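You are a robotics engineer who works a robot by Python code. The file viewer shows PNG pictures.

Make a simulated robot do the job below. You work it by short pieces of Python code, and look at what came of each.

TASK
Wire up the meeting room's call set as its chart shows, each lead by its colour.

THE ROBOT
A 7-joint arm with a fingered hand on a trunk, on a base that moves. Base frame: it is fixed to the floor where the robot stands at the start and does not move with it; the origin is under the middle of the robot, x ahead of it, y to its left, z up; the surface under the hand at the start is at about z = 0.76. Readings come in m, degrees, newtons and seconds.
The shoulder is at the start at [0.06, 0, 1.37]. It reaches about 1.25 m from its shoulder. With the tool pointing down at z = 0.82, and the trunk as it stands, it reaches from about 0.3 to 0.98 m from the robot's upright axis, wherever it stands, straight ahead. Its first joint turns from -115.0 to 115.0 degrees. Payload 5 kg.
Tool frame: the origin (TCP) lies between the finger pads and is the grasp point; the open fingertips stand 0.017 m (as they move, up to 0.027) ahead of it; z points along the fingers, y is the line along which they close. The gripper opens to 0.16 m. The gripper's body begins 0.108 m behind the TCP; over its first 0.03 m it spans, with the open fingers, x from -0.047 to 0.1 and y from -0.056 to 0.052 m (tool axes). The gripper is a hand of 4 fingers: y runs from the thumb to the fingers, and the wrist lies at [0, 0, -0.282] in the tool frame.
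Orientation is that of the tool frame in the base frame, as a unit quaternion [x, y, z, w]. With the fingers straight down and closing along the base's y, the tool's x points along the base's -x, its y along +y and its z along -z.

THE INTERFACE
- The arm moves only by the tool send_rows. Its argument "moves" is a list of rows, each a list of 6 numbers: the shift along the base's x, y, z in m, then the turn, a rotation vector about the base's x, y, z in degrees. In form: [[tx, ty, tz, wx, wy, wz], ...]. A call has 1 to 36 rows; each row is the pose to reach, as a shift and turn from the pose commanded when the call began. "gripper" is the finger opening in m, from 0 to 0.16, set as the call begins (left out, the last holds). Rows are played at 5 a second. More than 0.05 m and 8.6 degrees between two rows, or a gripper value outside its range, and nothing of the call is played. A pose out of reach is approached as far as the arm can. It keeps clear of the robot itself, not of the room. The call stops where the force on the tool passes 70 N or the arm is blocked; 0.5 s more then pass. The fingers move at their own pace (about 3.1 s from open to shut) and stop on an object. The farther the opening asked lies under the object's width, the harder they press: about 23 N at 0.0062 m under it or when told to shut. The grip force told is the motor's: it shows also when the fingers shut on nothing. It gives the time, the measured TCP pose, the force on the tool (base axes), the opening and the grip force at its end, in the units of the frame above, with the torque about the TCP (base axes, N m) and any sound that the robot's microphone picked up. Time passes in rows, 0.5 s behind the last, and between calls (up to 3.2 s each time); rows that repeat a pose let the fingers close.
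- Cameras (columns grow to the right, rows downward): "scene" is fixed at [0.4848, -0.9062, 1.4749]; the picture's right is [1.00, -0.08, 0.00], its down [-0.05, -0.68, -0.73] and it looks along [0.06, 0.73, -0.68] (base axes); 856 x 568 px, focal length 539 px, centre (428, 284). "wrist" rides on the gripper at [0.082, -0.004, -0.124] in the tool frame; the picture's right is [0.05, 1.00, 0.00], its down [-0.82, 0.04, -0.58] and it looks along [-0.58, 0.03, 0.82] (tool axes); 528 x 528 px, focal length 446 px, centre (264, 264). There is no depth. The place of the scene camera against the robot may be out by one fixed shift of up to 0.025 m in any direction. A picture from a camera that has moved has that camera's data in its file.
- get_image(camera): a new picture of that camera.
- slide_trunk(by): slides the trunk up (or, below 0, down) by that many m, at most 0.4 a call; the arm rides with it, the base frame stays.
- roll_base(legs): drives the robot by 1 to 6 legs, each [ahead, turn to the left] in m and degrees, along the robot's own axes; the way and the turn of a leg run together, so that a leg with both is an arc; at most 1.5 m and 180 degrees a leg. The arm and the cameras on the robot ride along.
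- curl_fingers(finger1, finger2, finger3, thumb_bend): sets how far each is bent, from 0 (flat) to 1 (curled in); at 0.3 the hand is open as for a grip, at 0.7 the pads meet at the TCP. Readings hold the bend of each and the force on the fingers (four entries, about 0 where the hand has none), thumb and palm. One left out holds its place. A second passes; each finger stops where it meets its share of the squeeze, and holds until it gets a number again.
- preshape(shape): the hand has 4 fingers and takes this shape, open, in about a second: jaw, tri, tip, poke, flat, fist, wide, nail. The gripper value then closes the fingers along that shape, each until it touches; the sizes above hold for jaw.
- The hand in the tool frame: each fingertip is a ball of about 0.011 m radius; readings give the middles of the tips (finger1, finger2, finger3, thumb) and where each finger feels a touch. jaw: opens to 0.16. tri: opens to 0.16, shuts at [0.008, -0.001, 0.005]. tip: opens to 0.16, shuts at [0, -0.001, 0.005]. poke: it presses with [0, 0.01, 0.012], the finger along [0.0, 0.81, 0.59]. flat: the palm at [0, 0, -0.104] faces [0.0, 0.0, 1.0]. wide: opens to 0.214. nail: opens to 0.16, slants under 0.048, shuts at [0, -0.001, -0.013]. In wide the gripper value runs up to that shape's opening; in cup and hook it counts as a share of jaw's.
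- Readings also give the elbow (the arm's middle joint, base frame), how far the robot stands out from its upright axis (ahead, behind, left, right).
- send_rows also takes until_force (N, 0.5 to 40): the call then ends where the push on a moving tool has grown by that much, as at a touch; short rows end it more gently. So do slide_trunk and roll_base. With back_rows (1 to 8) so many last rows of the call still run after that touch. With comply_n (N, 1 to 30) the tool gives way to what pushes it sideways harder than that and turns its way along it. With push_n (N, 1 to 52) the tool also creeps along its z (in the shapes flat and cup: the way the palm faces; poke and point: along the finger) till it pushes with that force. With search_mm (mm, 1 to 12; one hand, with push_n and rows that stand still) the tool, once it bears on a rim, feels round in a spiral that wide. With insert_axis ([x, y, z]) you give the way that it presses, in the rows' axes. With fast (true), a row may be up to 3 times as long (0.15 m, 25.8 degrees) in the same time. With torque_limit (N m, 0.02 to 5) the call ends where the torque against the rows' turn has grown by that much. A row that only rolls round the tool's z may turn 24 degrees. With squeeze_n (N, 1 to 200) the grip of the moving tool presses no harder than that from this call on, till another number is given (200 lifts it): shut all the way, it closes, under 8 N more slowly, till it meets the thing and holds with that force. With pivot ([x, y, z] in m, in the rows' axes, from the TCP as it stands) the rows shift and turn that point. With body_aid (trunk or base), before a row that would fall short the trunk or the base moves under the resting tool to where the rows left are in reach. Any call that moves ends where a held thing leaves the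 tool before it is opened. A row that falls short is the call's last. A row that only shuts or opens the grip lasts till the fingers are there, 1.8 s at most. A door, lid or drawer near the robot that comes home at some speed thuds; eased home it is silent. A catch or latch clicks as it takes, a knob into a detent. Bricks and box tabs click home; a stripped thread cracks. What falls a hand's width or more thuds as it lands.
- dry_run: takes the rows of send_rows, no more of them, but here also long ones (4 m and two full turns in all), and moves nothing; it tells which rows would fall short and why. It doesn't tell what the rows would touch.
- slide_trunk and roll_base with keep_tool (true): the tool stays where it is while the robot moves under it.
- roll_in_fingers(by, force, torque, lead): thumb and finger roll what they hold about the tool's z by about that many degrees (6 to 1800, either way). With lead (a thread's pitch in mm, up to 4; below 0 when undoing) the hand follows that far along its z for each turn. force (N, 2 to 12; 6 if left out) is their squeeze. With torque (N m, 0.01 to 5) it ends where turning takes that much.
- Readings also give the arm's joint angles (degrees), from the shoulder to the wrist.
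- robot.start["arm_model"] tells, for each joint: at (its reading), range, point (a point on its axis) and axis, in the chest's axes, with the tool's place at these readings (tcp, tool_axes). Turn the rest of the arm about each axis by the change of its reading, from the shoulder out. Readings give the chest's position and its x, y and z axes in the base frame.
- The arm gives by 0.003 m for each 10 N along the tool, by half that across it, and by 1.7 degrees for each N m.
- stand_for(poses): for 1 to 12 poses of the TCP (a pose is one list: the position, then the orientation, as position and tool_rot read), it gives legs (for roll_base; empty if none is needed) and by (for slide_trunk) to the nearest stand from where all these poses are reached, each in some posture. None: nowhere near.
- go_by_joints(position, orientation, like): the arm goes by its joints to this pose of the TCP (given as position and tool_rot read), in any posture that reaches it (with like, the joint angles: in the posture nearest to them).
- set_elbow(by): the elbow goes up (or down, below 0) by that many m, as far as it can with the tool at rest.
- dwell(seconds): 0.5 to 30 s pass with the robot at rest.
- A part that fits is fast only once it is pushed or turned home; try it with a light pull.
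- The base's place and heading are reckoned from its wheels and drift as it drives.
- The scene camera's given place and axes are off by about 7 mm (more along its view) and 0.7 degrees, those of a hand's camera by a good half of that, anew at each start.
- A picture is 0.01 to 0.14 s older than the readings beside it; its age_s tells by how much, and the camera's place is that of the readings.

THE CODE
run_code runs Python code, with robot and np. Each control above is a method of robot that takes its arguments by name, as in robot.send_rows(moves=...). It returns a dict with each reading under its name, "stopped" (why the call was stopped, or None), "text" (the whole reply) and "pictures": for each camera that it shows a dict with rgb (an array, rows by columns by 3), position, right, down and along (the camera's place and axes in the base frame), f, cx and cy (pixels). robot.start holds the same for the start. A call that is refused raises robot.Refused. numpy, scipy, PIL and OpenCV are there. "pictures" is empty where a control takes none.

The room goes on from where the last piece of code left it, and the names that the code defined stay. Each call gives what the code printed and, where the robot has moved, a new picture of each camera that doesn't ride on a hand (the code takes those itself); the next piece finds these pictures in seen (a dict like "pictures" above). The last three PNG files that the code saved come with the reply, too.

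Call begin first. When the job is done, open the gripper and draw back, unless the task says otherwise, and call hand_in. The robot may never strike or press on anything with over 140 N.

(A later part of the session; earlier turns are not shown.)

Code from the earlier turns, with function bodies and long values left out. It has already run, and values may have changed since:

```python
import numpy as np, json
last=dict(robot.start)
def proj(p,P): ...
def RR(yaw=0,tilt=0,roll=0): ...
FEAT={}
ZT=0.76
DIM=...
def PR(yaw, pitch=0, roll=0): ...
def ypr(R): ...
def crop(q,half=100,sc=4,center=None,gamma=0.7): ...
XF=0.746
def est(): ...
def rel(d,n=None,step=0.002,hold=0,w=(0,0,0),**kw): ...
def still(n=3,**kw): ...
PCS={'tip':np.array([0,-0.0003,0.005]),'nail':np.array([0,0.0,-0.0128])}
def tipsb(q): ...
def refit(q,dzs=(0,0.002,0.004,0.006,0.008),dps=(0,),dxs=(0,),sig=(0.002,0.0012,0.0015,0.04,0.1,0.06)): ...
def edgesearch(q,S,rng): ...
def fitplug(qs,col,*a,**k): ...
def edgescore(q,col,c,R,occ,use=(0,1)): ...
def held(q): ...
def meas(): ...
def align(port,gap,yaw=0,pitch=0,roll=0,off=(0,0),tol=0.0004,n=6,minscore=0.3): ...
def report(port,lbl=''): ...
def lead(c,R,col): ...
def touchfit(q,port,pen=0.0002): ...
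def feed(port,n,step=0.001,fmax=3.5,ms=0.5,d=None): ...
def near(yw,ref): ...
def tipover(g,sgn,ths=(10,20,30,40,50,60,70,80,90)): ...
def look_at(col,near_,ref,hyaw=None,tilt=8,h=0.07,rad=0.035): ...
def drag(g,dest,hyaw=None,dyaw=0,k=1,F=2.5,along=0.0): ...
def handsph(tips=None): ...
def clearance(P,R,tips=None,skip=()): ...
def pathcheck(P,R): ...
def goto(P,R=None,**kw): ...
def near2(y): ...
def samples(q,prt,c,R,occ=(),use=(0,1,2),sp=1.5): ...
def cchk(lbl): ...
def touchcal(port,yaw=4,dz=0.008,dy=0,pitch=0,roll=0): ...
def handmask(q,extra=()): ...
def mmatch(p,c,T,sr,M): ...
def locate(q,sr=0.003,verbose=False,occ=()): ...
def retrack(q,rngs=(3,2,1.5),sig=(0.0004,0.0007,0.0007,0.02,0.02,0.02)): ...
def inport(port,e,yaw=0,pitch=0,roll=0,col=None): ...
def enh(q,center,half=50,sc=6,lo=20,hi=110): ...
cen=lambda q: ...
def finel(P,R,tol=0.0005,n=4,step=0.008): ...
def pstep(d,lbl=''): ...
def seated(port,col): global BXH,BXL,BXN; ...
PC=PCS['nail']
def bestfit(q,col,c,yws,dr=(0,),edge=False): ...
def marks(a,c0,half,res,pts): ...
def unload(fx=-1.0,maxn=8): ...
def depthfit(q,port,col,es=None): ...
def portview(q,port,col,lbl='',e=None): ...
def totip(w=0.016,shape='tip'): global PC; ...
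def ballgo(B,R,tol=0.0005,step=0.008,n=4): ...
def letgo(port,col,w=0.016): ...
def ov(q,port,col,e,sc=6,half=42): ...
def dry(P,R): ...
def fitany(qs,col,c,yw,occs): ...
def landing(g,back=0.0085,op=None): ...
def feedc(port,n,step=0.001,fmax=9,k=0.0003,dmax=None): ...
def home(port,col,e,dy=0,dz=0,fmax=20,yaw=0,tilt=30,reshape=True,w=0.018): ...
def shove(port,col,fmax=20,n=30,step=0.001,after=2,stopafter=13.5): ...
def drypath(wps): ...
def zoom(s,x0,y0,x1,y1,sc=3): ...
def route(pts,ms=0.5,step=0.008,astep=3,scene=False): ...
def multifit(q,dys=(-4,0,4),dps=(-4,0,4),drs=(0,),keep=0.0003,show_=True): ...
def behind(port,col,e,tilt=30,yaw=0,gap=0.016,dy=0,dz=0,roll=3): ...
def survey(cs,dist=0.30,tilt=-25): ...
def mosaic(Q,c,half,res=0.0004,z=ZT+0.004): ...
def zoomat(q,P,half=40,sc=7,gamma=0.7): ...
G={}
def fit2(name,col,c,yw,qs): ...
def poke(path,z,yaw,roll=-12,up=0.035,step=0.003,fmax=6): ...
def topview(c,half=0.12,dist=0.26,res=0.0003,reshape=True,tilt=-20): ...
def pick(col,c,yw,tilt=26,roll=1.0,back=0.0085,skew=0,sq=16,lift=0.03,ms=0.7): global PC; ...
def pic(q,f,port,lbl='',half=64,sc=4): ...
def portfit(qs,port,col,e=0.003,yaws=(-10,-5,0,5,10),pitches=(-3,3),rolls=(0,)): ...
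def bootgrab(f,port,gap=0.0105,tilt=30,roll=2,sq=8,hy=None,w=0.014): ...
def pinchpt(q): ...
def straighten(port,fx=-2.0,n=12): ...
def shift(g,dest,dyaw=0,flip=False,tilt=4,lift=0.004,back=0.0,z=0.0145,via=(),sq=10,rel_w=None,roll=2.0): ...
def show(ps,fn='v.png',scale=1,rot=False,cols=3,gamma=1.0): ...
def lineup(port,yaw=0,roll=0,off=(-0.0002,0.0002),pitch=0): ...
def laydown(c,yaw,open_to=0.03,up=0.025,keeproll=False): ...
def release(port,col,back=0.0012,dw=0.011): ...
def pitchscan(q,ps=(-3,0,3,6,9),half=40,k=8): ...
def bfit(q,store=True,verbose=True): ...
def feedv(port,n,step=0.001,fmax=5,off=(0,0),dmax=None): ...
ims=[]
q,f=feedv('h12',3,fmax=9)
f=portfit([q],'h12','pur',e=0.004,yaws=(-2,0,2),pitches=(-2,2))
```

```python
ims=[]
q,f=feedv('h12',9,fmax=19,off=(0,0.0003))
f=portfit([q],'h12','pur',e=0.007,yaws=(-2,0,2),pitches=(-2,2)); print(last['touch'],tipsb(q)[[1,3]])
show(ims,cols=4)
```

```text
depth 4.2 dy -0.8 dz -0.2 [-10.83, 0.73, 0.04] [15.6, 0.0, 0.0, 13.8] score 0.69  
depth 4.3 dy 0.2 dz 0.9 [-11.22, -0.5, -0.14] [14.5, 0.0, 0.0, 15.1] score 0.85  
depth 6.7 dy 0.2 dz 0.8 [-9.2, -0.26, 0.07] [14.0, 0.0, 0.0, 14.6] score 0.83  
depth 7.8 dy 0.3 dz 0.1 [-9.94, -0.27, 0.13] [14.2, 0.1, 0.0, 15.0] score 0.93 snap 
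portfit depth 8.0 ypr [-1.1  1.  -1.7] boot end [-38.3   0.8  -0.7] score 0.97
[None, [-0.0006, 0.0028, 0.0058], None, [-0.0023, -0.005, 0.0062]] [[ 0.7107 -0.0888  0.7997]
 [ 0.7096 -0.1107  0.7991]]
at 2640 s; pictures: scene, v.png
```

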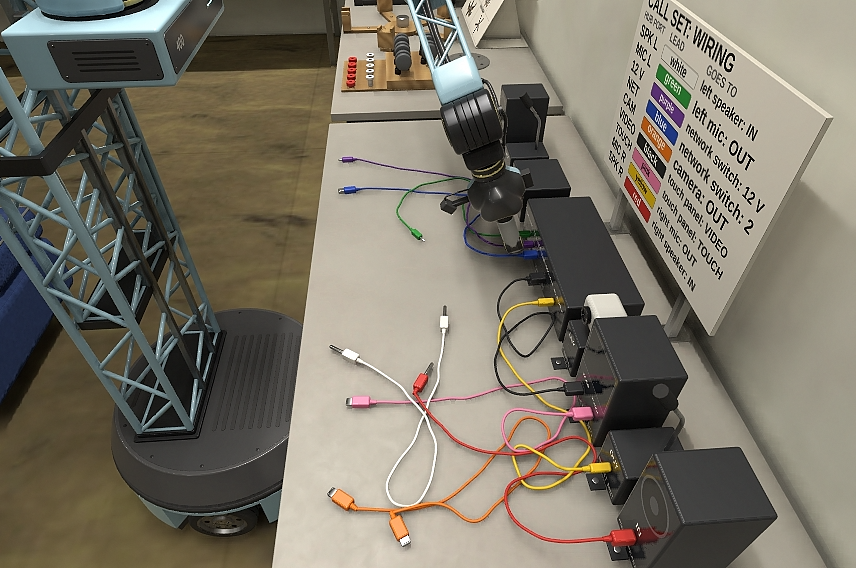

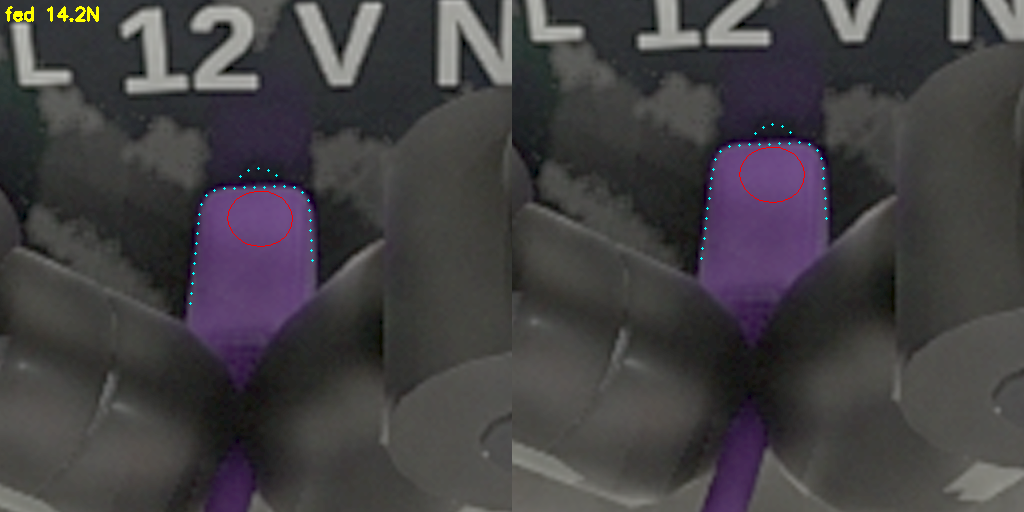

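```python
ims=[]
q,f=feedv('h12',4,fmax=13.5,off=(0,0.0002))
def bootletgo(port,col,w=0.007):
    unload(fx=-1.2)
    still(5,gripper=w,squeeze_n=200); print('opened',last['mean force'],last['finger forces'])
    rel([-0.006,0,0.002],step=0.002); rel([-0.003,0,0.012],step=0.003); still(3,gripper=0.016)
    X=FEAT[port]['X']; R=RR(0,12,0); goto(np.array([0.672,X[1],0.845])-R@PC,R,step=0.012,hold=3)
    q=locate(est()); e,s=portview(q,port,col,'seat'); ims.append(crop(q,128,2,center=proj(q,X+[-0.014,0,0]),gamma=0.5)); return e,s
bootletgo('h12','pur'); seated('h12','pur')
show(ims)
```

```text
depth 8.3 dy 0.1 dz 0.1 [-10.11, -0.48, 0.18] [14.5, 0.1, 0.0, 15.1] score 0.94  
depth 8.8 dy -0.4 dz 0.2 [-13.26, -0.07, 0.38] [15.5, 0.1, 0.0, 15.7] score 0.88  
depth 8.8 dy -0.4 dz 0.2 [-12.73, -0.22, 0.91] [15.5, 0.1, 0.0, 15.6] score 0.89  
depth 8.8 dy -0.3 dz 0.5 [-16.25, -0.01, 1.19] [16.4, 0.0, 0.1, 17.3] score 0.85  
unloaded [1.82, -1.85, 1.99] [0.0, 13.5, 0.1, 0.0, 13.5, 0.1]
opened [-0.01, -1.27, 2.42] [0.1, 4.1, 0.0, 0.0, 1.8, 0.0]
goto None pos [ 0.6701 -0.0972  0.8517] err 0.0034 0.21 F [0.4, -0.6, -0.1]
seat depth 8.0 score 0.79
at 2656 s; pictures: scene, v.png
```

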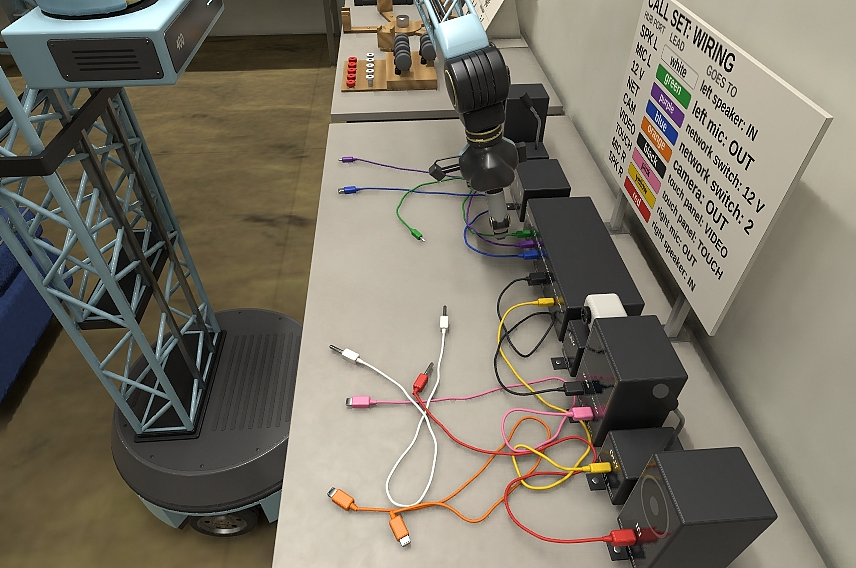

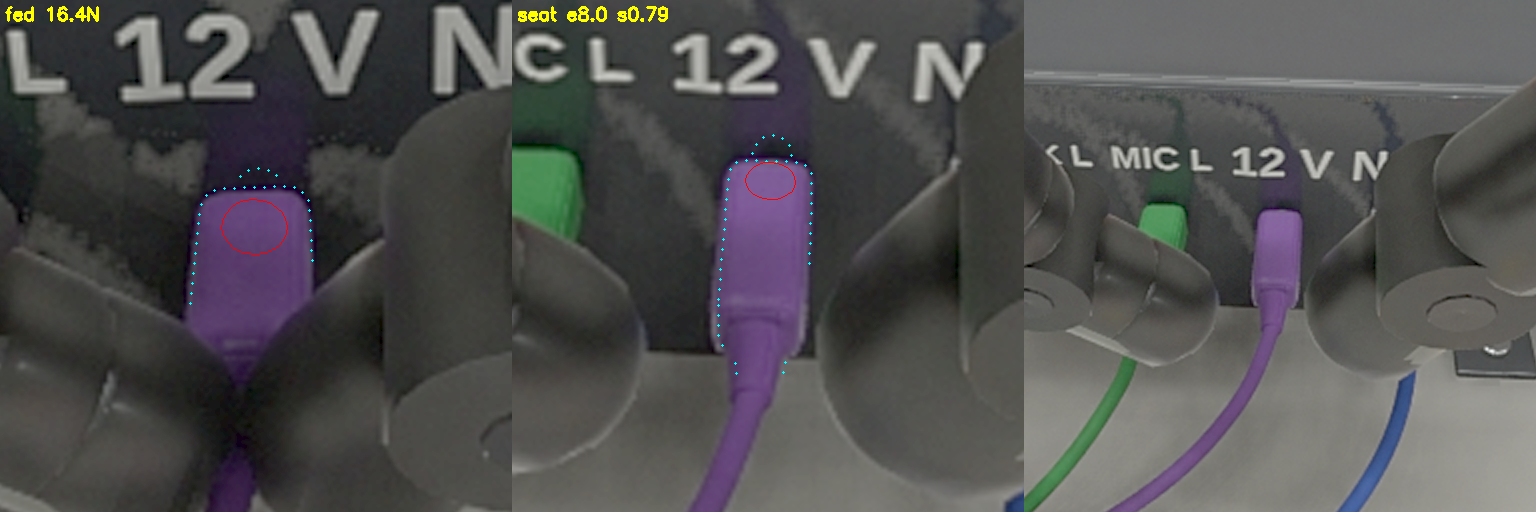

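```python
ims=[]
q,img=topview((0.62,-0.02),half=0.12,dist=0.30)
Q=[q]+survey([(0.62,0.2),(0.45,0.22),(0.45,0.05)])
M=mosaic(Q,(0.53,0.10),0.26)
show([M])
```

```text
at 2665 s; pictures: scene, v.png
```

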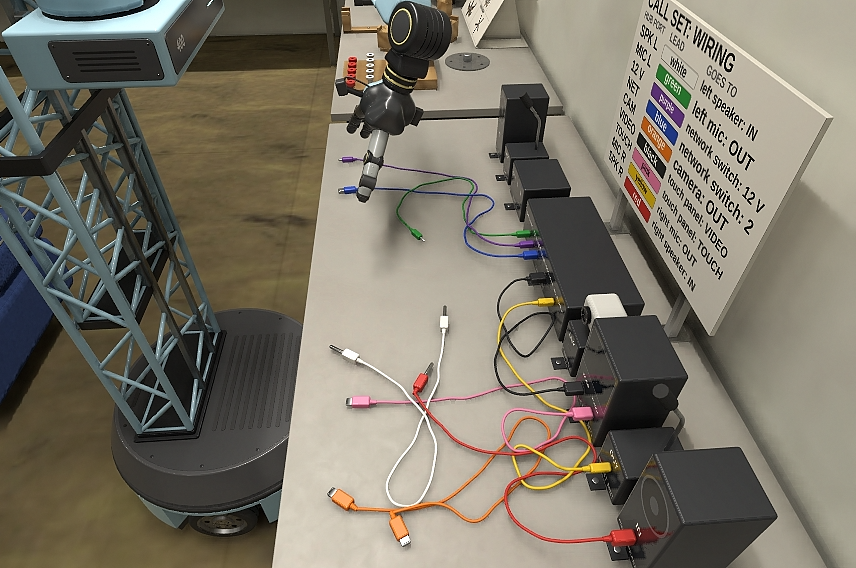

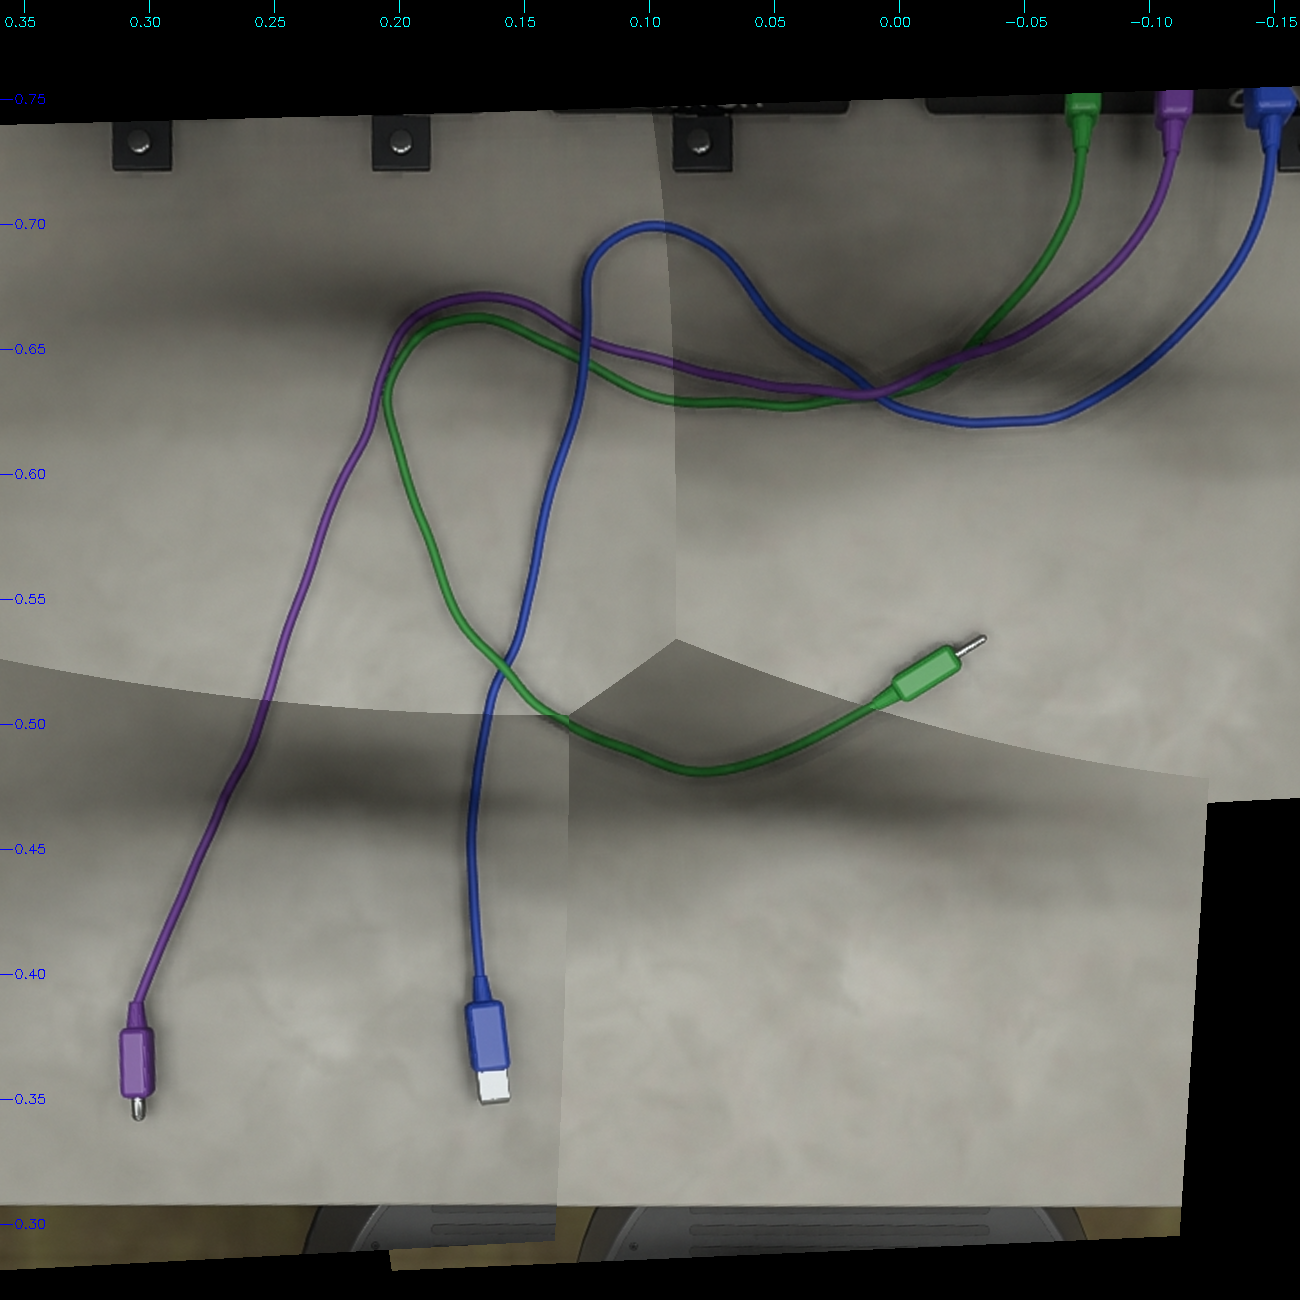

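```python
ims=[]; sc=[]
G['g2']=fitany([Q[0]],'grn',(0.521,-0.011),-57,[[]])
goto(np.array([0.50,0.0,0.88]),RR(-50,15,0),step=0.03)
totip(DIM['grn'][0]+0.010,'nail')
g=G['g2']
goto(np.array([0.515,-0.005,0.84]),RR(-54,25,2.5),step=0.03)
q,f=pick('grn',g['c'],ypr(g['R'])[0],tilt=25,skew=3,roll=2.5,back=0.008,sq=18,lift=0.025)
show(ims)
```

```text
grn flat [ 0.5211 -0.01    0.7652] [-58.1   0.   -0.1] scores [0.92]
grn flat [ 0.5219 -0.0109  0.7652] [-58.1   0.    0.1] scores [0.92]
heights [ 9.3 14.8 35.6 13.8] [1.1, 0.1, 0.1, 0.1, 3.0, 0.1] [0.7, -0.8, 4.7]
grn [ 0.5207 -0.0108  0.7658] [-58.4   0.1  -0.1] rms 0.24 108
balls in plug [[-7.8, 21.5, 9.0], [-6.7, -21.7, 8.0]]
shut [8.1, 14.0, 0.0, 0.0, 13.8, 0.0] 0.0068
inhand tip [ 0.5355 -0.0352  0.7906] ypr [-58.    0.5  -0.1] rel hand [ -3.4 -24.3  -4.1] balls in plug [[-7.9, 13.8, 7.5], [-8.0, -14.7, 8.9]] rms 0.2 40
at 2687 s; pictures: scene, v.png
```

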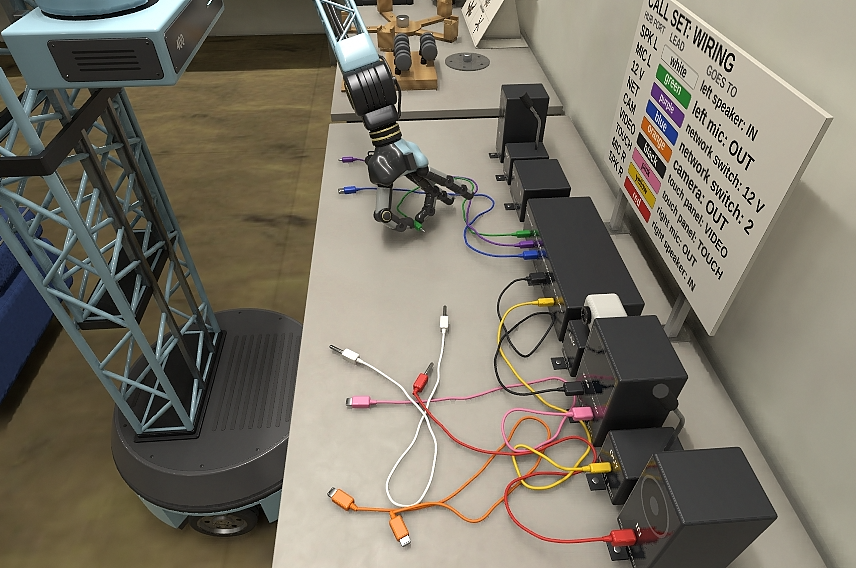

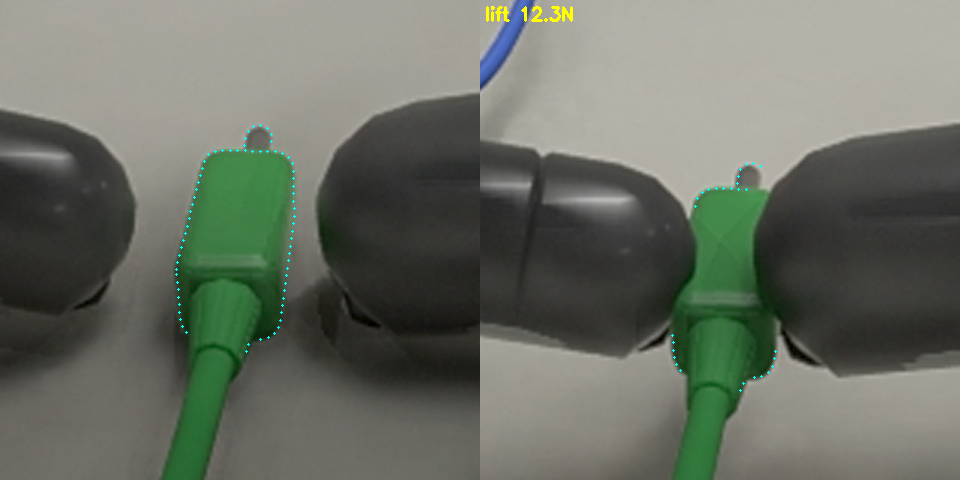

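```python
ims=[]; sc=[]
route([((0.535,0.03,0.81),-40),((0.555,0.11,0.82),-18),((0.585,0.18,0.825),-2),((0.64,0.205,0.822),3),((0.69,0.205,0.815),3),((0.722,0.201,0.806),3)],scene=True,ms=0.45)
show(ims,cols=4); show([s['rgb'][100:300,320:580] for s in sc],fn='s.png',scale=2.4,cols=3)
```

```text
-40 0.78 [-0.3, -0.6, -1.0] 12.4 [0.001, 0.0057, -0.0119] [0.0005, -0.0068, -0.0112]
-18 0.76 [0.7, -0.1, 0.5] 12.1 [0.0013, 0.0048, -0.0116] [-0.0002, -0.0076, -0.0104]
-2 0.8 [-0.1, 0.0, -0.8] 12.3 [0.0013, 0.0047, -0.0122] [0.0, -0.0067, -0.0109]
3 0.85 [-0.8, -0.4, 0.1] 12.2 [0.0006, 0.0054, -0.0122] [0.0008, -0.0073, -0.0113]
3 0.85 [0.5, -0.3, -0.1] 12.1 [0.0011, 0.0059, -0.0117] [-0.0001, -0.007, -0.0115]
3 0.87 [-0.1, -0.1, -0.3] 12.2 [0.0007, 0.0053, -0.0114] [0.0005, -0.0074, -0.0113]
at 2699 s; pictures: scene, v.png, s.png
```

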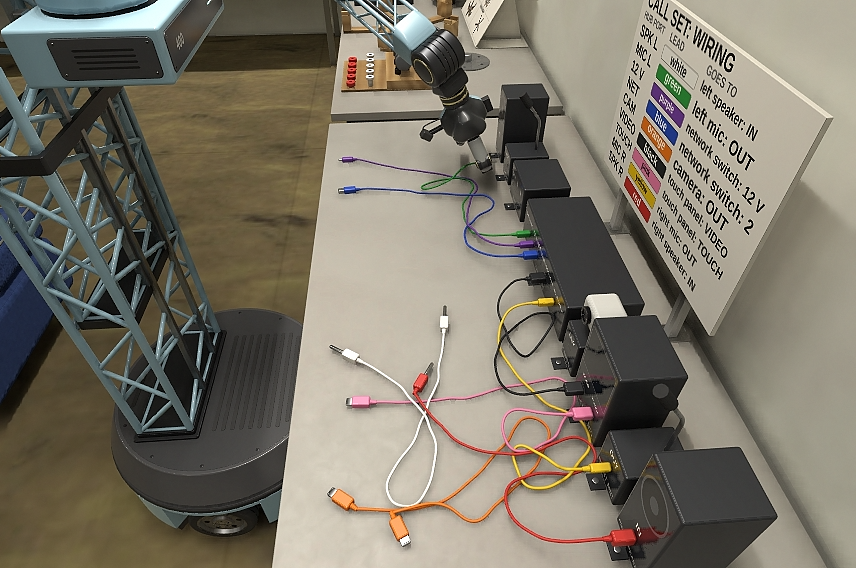

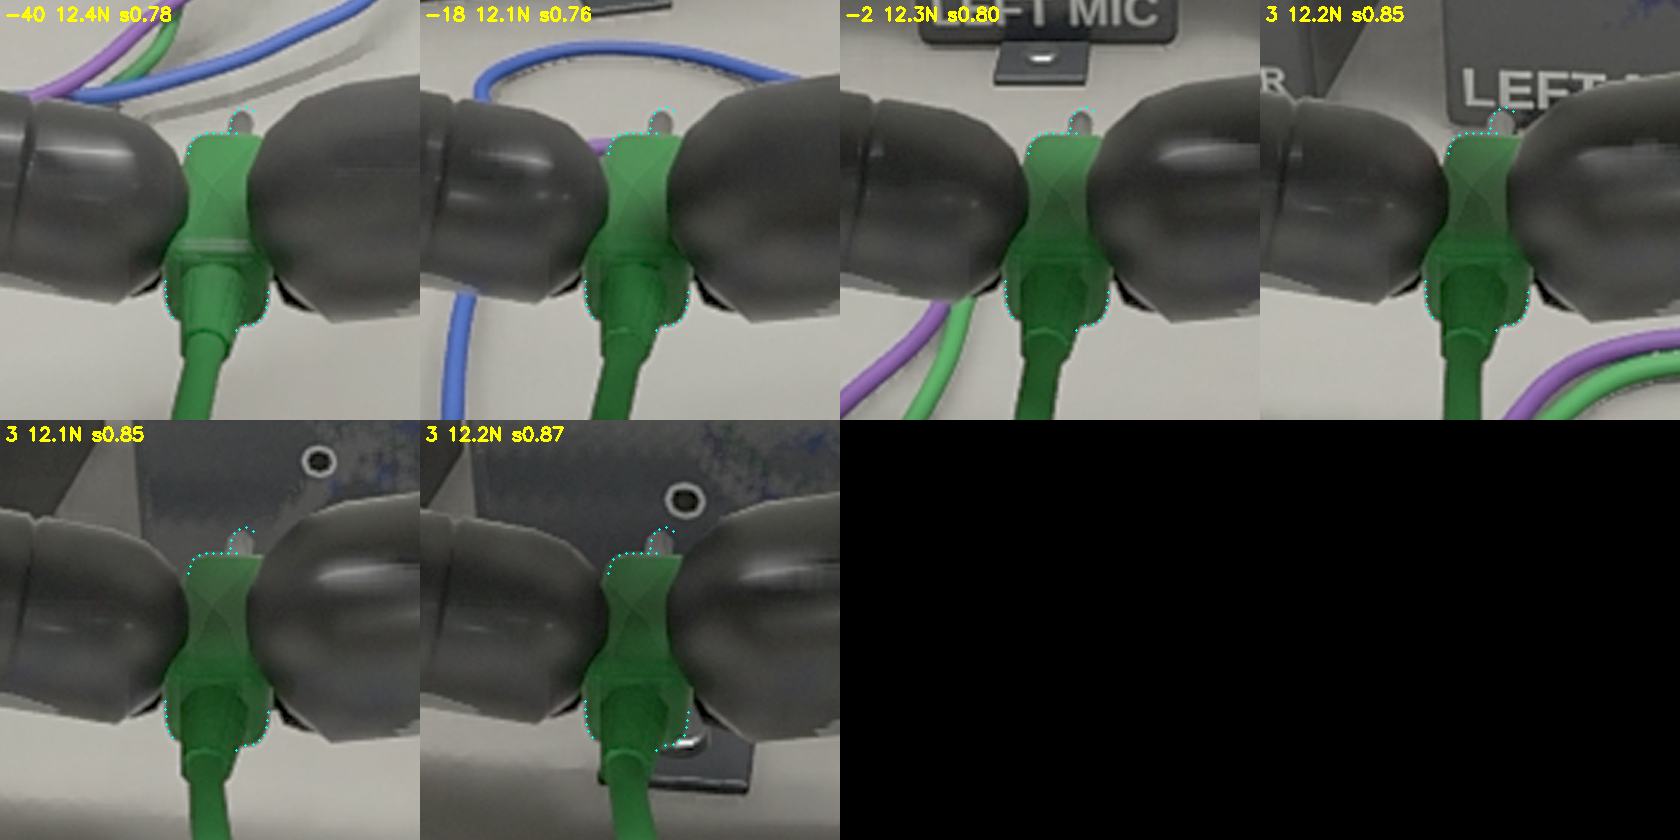

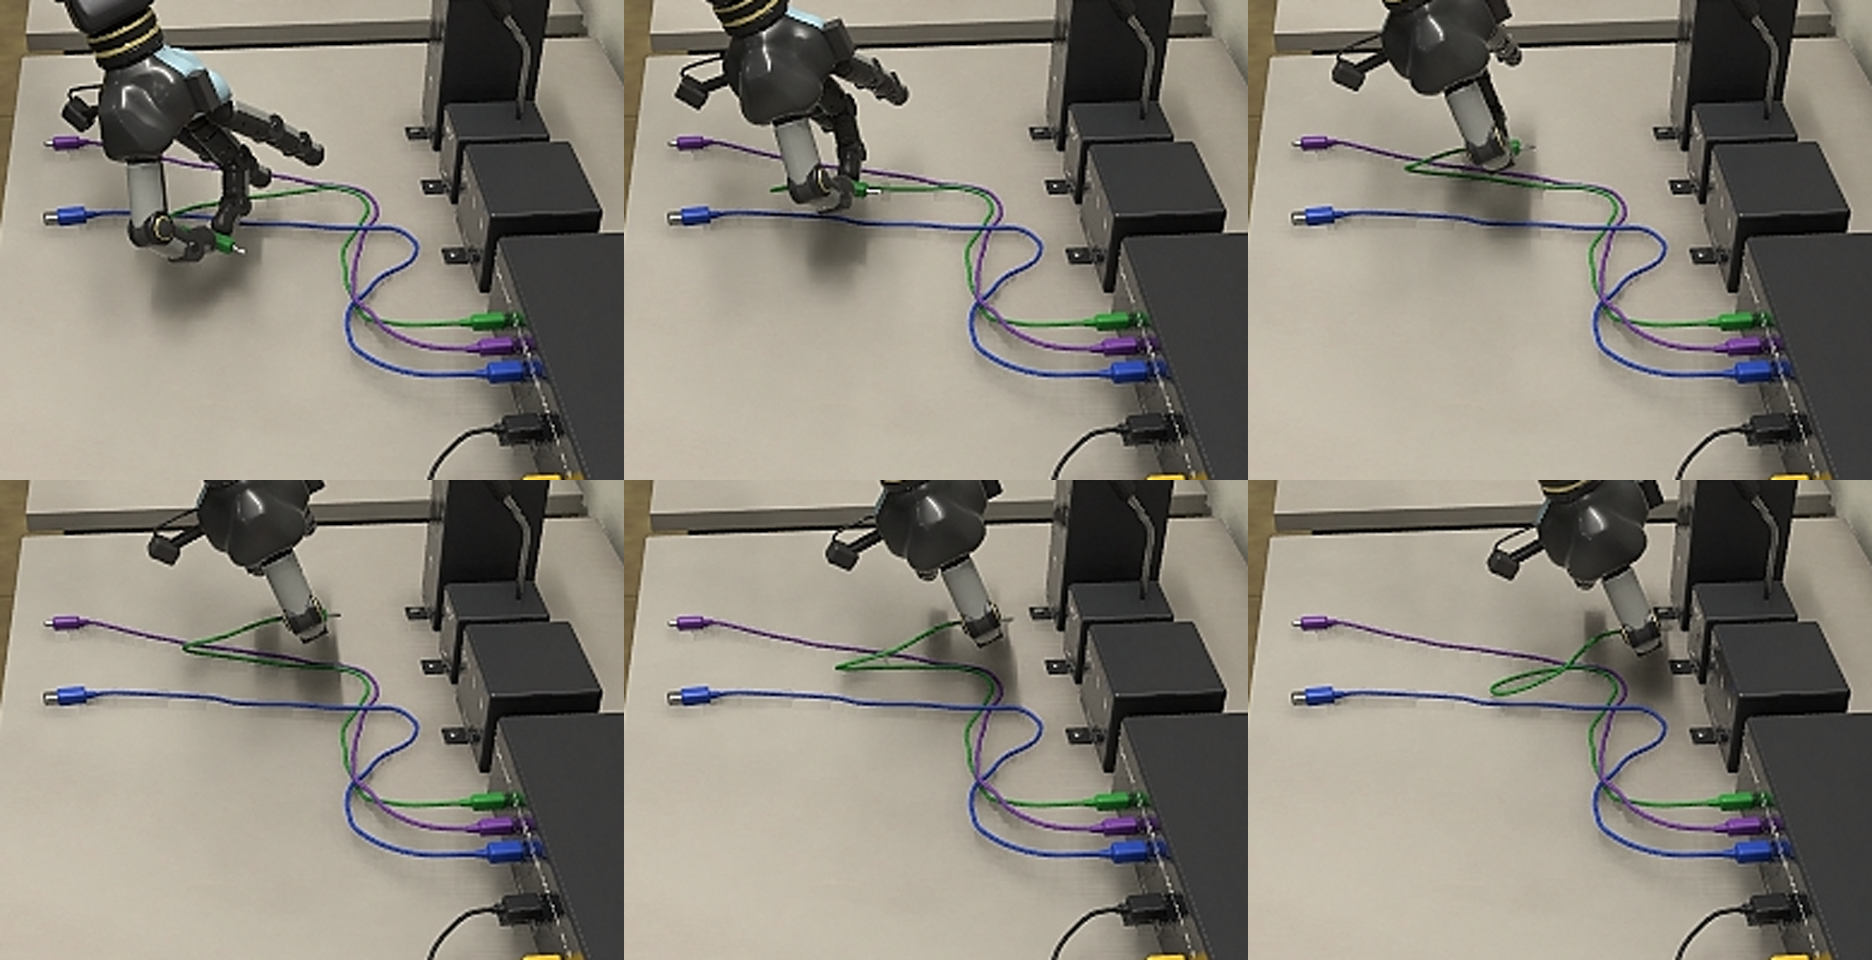

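```python
ims=[]
multifit(est(),dys=(-2,0,2),dps=(-2,0,2),keep=0.0003,show_=False)
ok=touchcal('LM',yaw=4,dz=0.006)
multifit(est(),dys=(-2,0,2),dps=(-3,0,3),keep=0.0001,show_=False)
q,f=lineup('LM',yaw=1.5,off=(0,0.0001))
show(ims)
```

```text
0.898 0.23 [0.6942 0.1988 0.8057] [ 3.6  0.6 -0.2]
   0.894 0.22 [0.6942 0.1988 0.8058] [3.8 0.2 0. ]
   0.893 0.21 [0.6942 0.1988 0.8057] [ 3.7  0.4 -0.1]
   0.893 0.22 [0.6941 0.1988 0.8058] [ 3.8  0.2 -0. ]
tip [0.7218 0.2005 0.806 ] rel hand [ -2.7 -23.7  -4.1] balls [[-7.7, 13.8, 7.8], [-8.0, -14.7, 9.0]]
 align 1 [-1.1 -0.  -0.3] [0.2 0.1 0.5] score 0.93
 align 1 [0.5 0.2 0.4] [0.2 0.1 0.5] score 0.88
touch at 0.7 [-1.7, -0.17, -0.19] [-0.04, 0.0, 0.01] [0.0, 12.1, 0.1, 0.0, 11.7, 0.0] score 0.82 f3x 0.7344933368579498
shift along ray mm [-0.6 -0.1  0.3]
   0.944 0.21 [0.7148 0.1993 0.8061] [ 3.9  0.6 -0.4]
   0.943 0.22 [0.7148 0.1993 0.8061] [ 4.   0.4 -0.1]
   0.931 0.24 [0.7148 0.1992 0.8061] [ 3.4  1.5 -0.6]
   0.931 0.24 [0.7148 0.1993 0.8061] [ 3.9  1.4 -0.2]
tip [0.7424 0.2012 0.8064] rel hand [ -2.3 -23.2  -4.1] balls [[-6.8, 13.7, 7.8], [-7.3, -14.9, 8.9]]
 align 1 [ 0.1 -0.8 -0. ] [-0.1  0.2 -0.4] score 0.93
   0.92 0.26 [0.711  0.1998 0.7995] [1.8 0.3 0.4]
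   0.918 0.24 [0.711  0.1998 0.7995] [1.7 0.4 0.2]
   0.918 0.25 [0.711  0.1998 0.7995] [1.6 0.4 0. ]
   0.917 0.25 [0.711  0.1998 0.7995] [1.7 0.5 0. ]
tip [0.7386 0.2006 0.7996] rel hand [ -2.3 -23.1  -3.8] balls [[-6.9, 13.8, 7.6], [-7.3, -14.8, 8.9]]
 align 3 [ 0.2  0.2 -0.4] [-0.4  0.3 -0.3] score 0.92
al depth -2.2 dy -0.2 dz 0.5 ypr [1.8 0.3 0.4] score 0.90 f3x 0.7370 F [-0.15, 0.18, -0.29] ff [0.0, 11.8, 0.0, 0.0, 11.3, 0.1]
at 2714 s; pictures: scene, v.png
```

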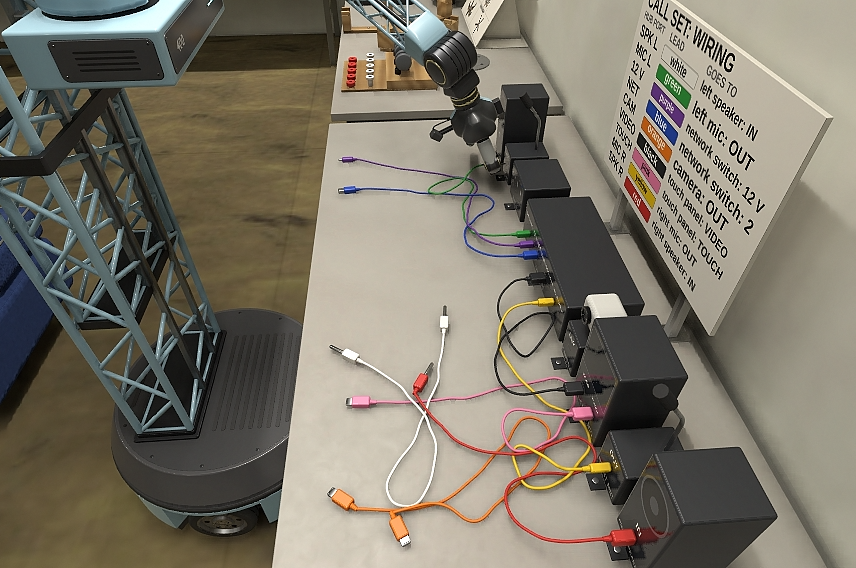

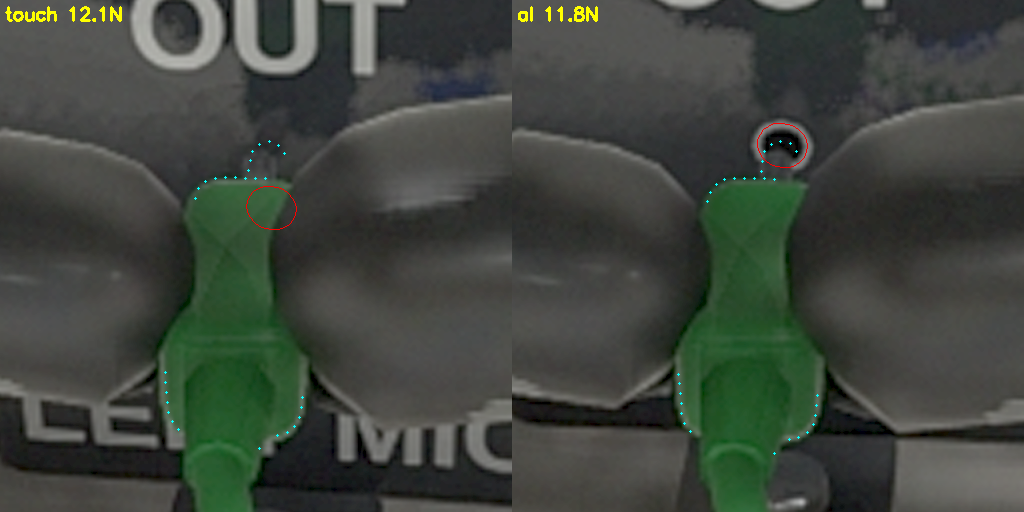

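```python
ims=[]
q,f=feedv('LM',12,fmax=5,off=(0,0.0004))
show(ims)
```

```text
depth -1.1 dy 0.3 dz -0.0 [-0.12, -0.23, -0.16] [11.7, 0.0, 0.1, 11.3] score 0.90  
depth 0.1 dy 0.4 dz -0.3 [0.44, -0.03, -0.15] [11.8, 0.0, 0.0, 11.4] score 0.91  
depth 0.7 dy 0.3 dz -0.1 [-0.78, -0.24, 0.21] [11.9, 0.0, 0.0, 11.8] score 0.90  
depth 1.8 dy -0.5 dz 0.7 [-0.55, -0.44, -0.21] [11.6, 0.1, 0.0, 11.4] score 0.91  
depth 2.5 dy -0.5 dz 0.7 [-1.3, -0.35, 0.07] [11.7, 0.0, 0.0, 11.7] score 0.92  
depth 3.1 dy -0.1 dz 0.7 [-2.28, -1.71, 0.35] [11.8, 0.1, 0.1, 12.9] score 0.89  
depth 4.0 dy -0.5 dz 0.9 [-3.2, -0.7, 0.35] [12.0, 0.0, 0.0, 12.3] score 0.87  
depth 4.2 dy -0.2 dz 0.1 [-3.81, -1.88, 1.17] [12.1, 0.1, 0.0, 12.7] score 0.87  
depth 5.2 dy -0.1 dz 0.4 [-2.75, -1.51, 0.95] [12.0, 0.0, 0.0, 13.1] score 0.88  
depth 6.8 dy 0.0 dz 0.4 [-3.18, -1.95, 0.64] [12.0, 0.1, 0.0, 13.3] score 0.88  
depth 7.4 dy 0.0 dz 0.2 [-4.74, -2.04, 1.21] [12.0, 0.5, 0.0, 13.6] score 0.87  
depth 7.8 dy -0.3 dz 0.3 [-6.31, -1.17, 0.77] [12.3, 0.5, 0.0, 13.0] score 0.87
at 2725 s; pictures: scene, v.png
```

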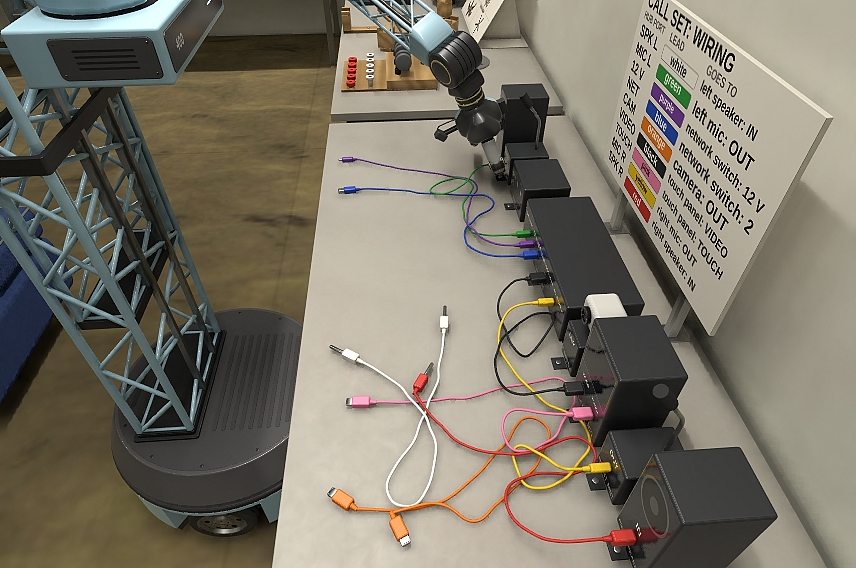

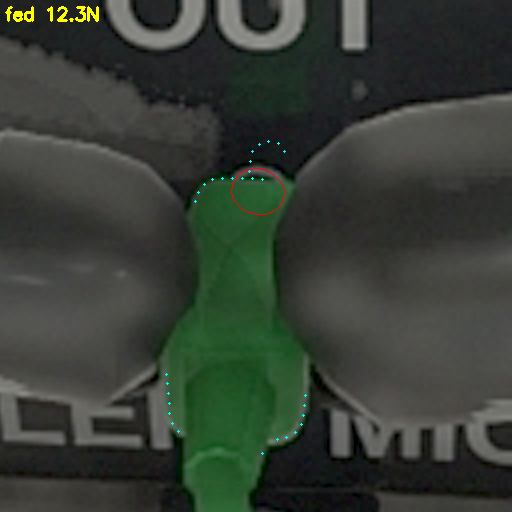

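```python
ims=[]
e,s=release('LM','grn',back=0.001)
f=portfit([locate(est())],'LM','grn',e=e)
X=FEAT['LM']['X']; d=f['boot']-X; e=f['tip'][0]-XF
if f['score']>0.85 and abs(d[1])<0.003 and abs(d[2])<0.003:
    ok=home('LM','grn',e,dy=d[1]*0.5,fmax=22); print(ok)
show(ims,cols=4,scale=0.9)
```

```text
opened [-3.02, 0.04, 0.69] [0.1, 0.1, 2.5, 0.0, 0.0, 0.0]
released depth 8.0 score 0.5
portfit depth 8.5 ypr [ 1.2  3.1 -2.8] boot end [-42.6  -1.2  -2.4] score 0.95
above depth 8.0 score 0.52
balls [[0.6973, 0.2201, 0.7994], [0.6962, 0.1789, 0.8]] [-0.42, -0.07, -0.99]
behind depth 8.0 score 0.54
closed [-1.09, -0.06, 0.07] [0.0, 0.7, 0.0, 0.0, 0.5, 0.0]
ball x 0.6967 dy -0.5 dz -0.6 [-3.38, -0.12, 0.47] [1.2, 0.0, 0.1, 0.9]  
ball x 0.6967 dy -0.5 dz -0.5 [-3.64, -0.01, 0.13] [1.2, 0.0, 0.0, 1.0]  
ball x 0.6975 dy -0.4 dz -0.6 [-7.36, 0.07, -0.21] [1.7, 0.0, 0.0, 1.4]  
ball x 0.6982 dy -0.6 dz 0.3 [-8.17, 0.66, 0.24] [1.9, 0.1, 0.0, 1.6]  
ball x 0.6985 dy -0.7 dz 0.3 [-9.03, -0.06, 0.18] [2.0, 0.1, 0.1, 1.6]  
ball x 0.6992 dy -1.1 dz 0.3 [-11.09, 0.06, 0.18] [2.4, 0.1, 0.1, 2.0]  
ball x 0.7017 dy -0.9 dz 0.1 [-10.53, 0.25, 0.36] [2.2, 0.0, 0.0, 1.6]  
ball x 0.7019 dy -1.1 dz 0.3 [-9.06, -0.13, -0.12] [2.2, 0.0, 0.0, 1.6]  
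ball x 0.7032 dy -0.7 dz 0.3 [-9.12, 0.07, -0.03] [2.4, 0.0, 0.1, 1.5] snap 
ball x 0.7034 dy -1.1 dz 0.4 [-9.3, 0.2, 0.5] [2.4, 0.0, 0.0, 1.7]  
ball x 0.7037 dy -1.4 dz 0.5 [-11.4, 0.52, 0.54] [3.2, 0.0, 0.0, 1.8]  
ball x 0.7039 dy -0.9 dz 0.7 [-12.41, 0.18, 0.25] [3.4, 0.0, 0.0, 2.1]  
ball x 0.7044 dy -0.7 dz 0.2 [-16.54, 0.27, 1.96] [3.8, 0.0, 0.0, 3.0]  
pushed depth 13.5 score 0.93
unloaded [-1.38, -0.17, 0.99] [0.0, 1.0, 0.0, 0.1, 0.7, 0.1]
seat depth 13.5 score 0.92
True
at 2765 s; pictures: scene, v.png
```

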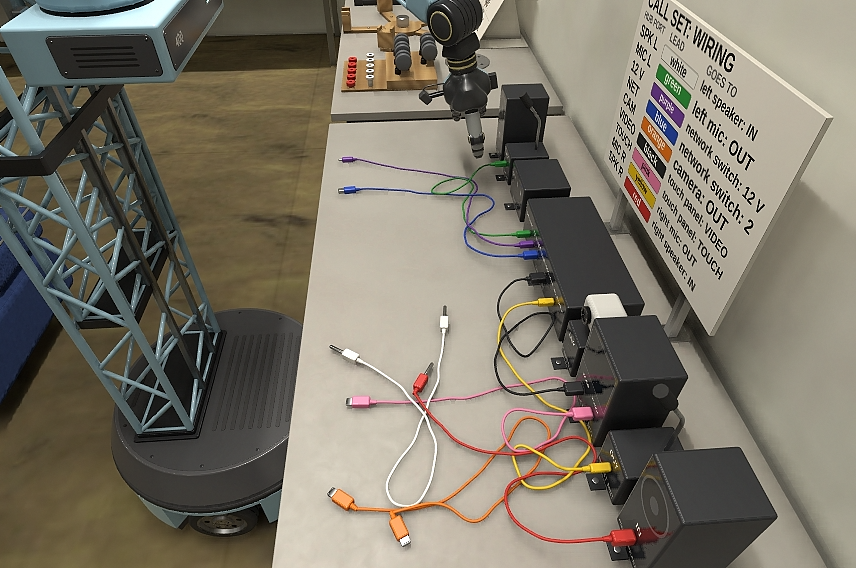

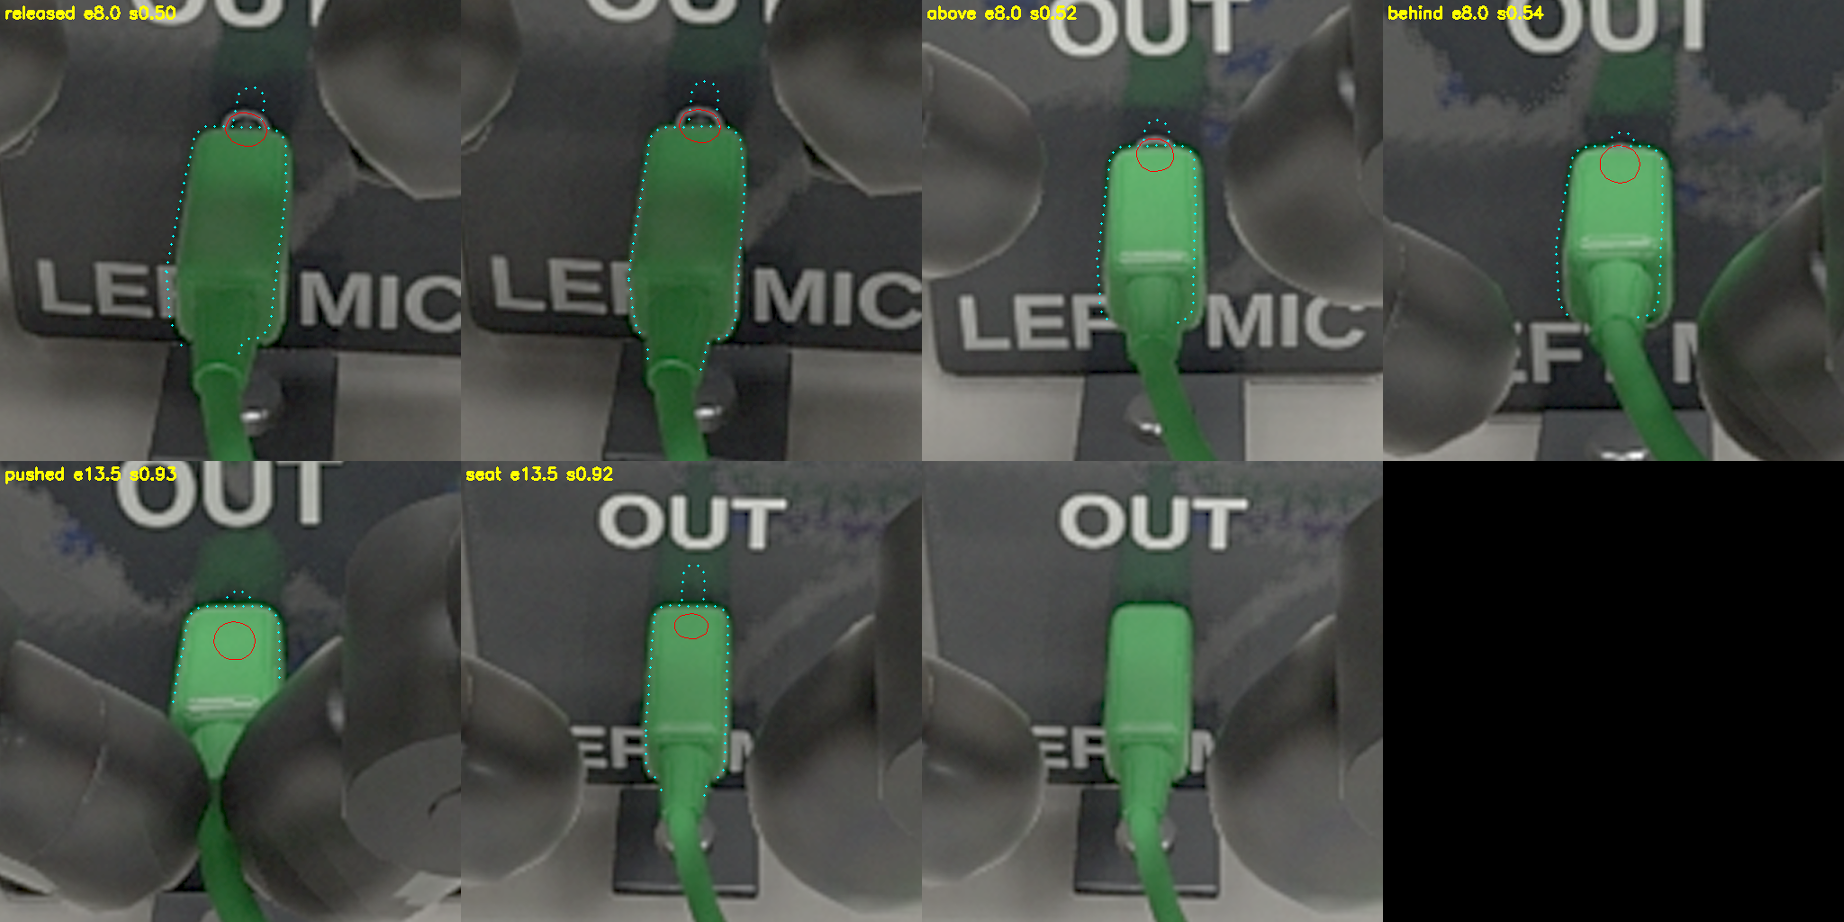

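```python
ims=[]
q,img=topview((0.60,0.15),half=0.12,dist=0.30)
Q=[q]+survey([(0.43,0.22)])
M=mosaic(Q,(0.53,0.17),0.22,res=0.0005)
G['bluL']=fitany([Q[1]],'blu',(0.375,0.165),-173,[[]])
G['p2']=fitany([Q[1]],'pur',(0.365,0.305),-178,[[]])
pc=PCS['nail']
for k in ('bluL','p2'):
    g=G[k]; yw=ypr(g['R'])[0]; yw=yw-360 if yw>0 else yw
    R=RR(yw+3,25,2.5); P=np.r_[g['c'][:2],ZT+0.0133]+PR(yw)@[-0.008,0,0]-R@pc
    drypath([(np.array([0.43,P[1],0.87]),RR(-80,10,0)),(P+[0,0,0.05],R),(P,R)])
print(last['joint angles']); show([M])
```

```text
blu ON EDGE [0.3761 0.167  0.7672] [-174.6    0.1  -90.2] scores [0.92, 0.87]
pur flat [0.3656 0.3059 0.7651] [-178.9   -0.    -0.1] scores [0.91]
every row is in reach
fingertips at the last pose, as now bent (base frame): [[0.427, 0.051, 0.767], [0.4, 0.048, 0.779], [0.373, 0.044, 0.792], [0.367, 0.284, 0.772]]
would fall short: row 2, 3 (row 2: joint 7 at its end (1 is at the shoulder); short by 0.065 m and 77.0 degrees; another posture of the arm reaches the last pose; with body_aid the robot looks for a place from which the rows are in reach)
fingertips at the last pose, as now bent (base frame): [[0.408, 0.186, 0.767], [0.381, 0.185, 0.779], [0.354, 0.184, 0.792], [0.366, 0.423, 0.772]]
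[-76.4, 80.3, -59.7, 122.9, -99.8, -77.9, 50.4]
at 2771 s; pictures: scene, v.png
```

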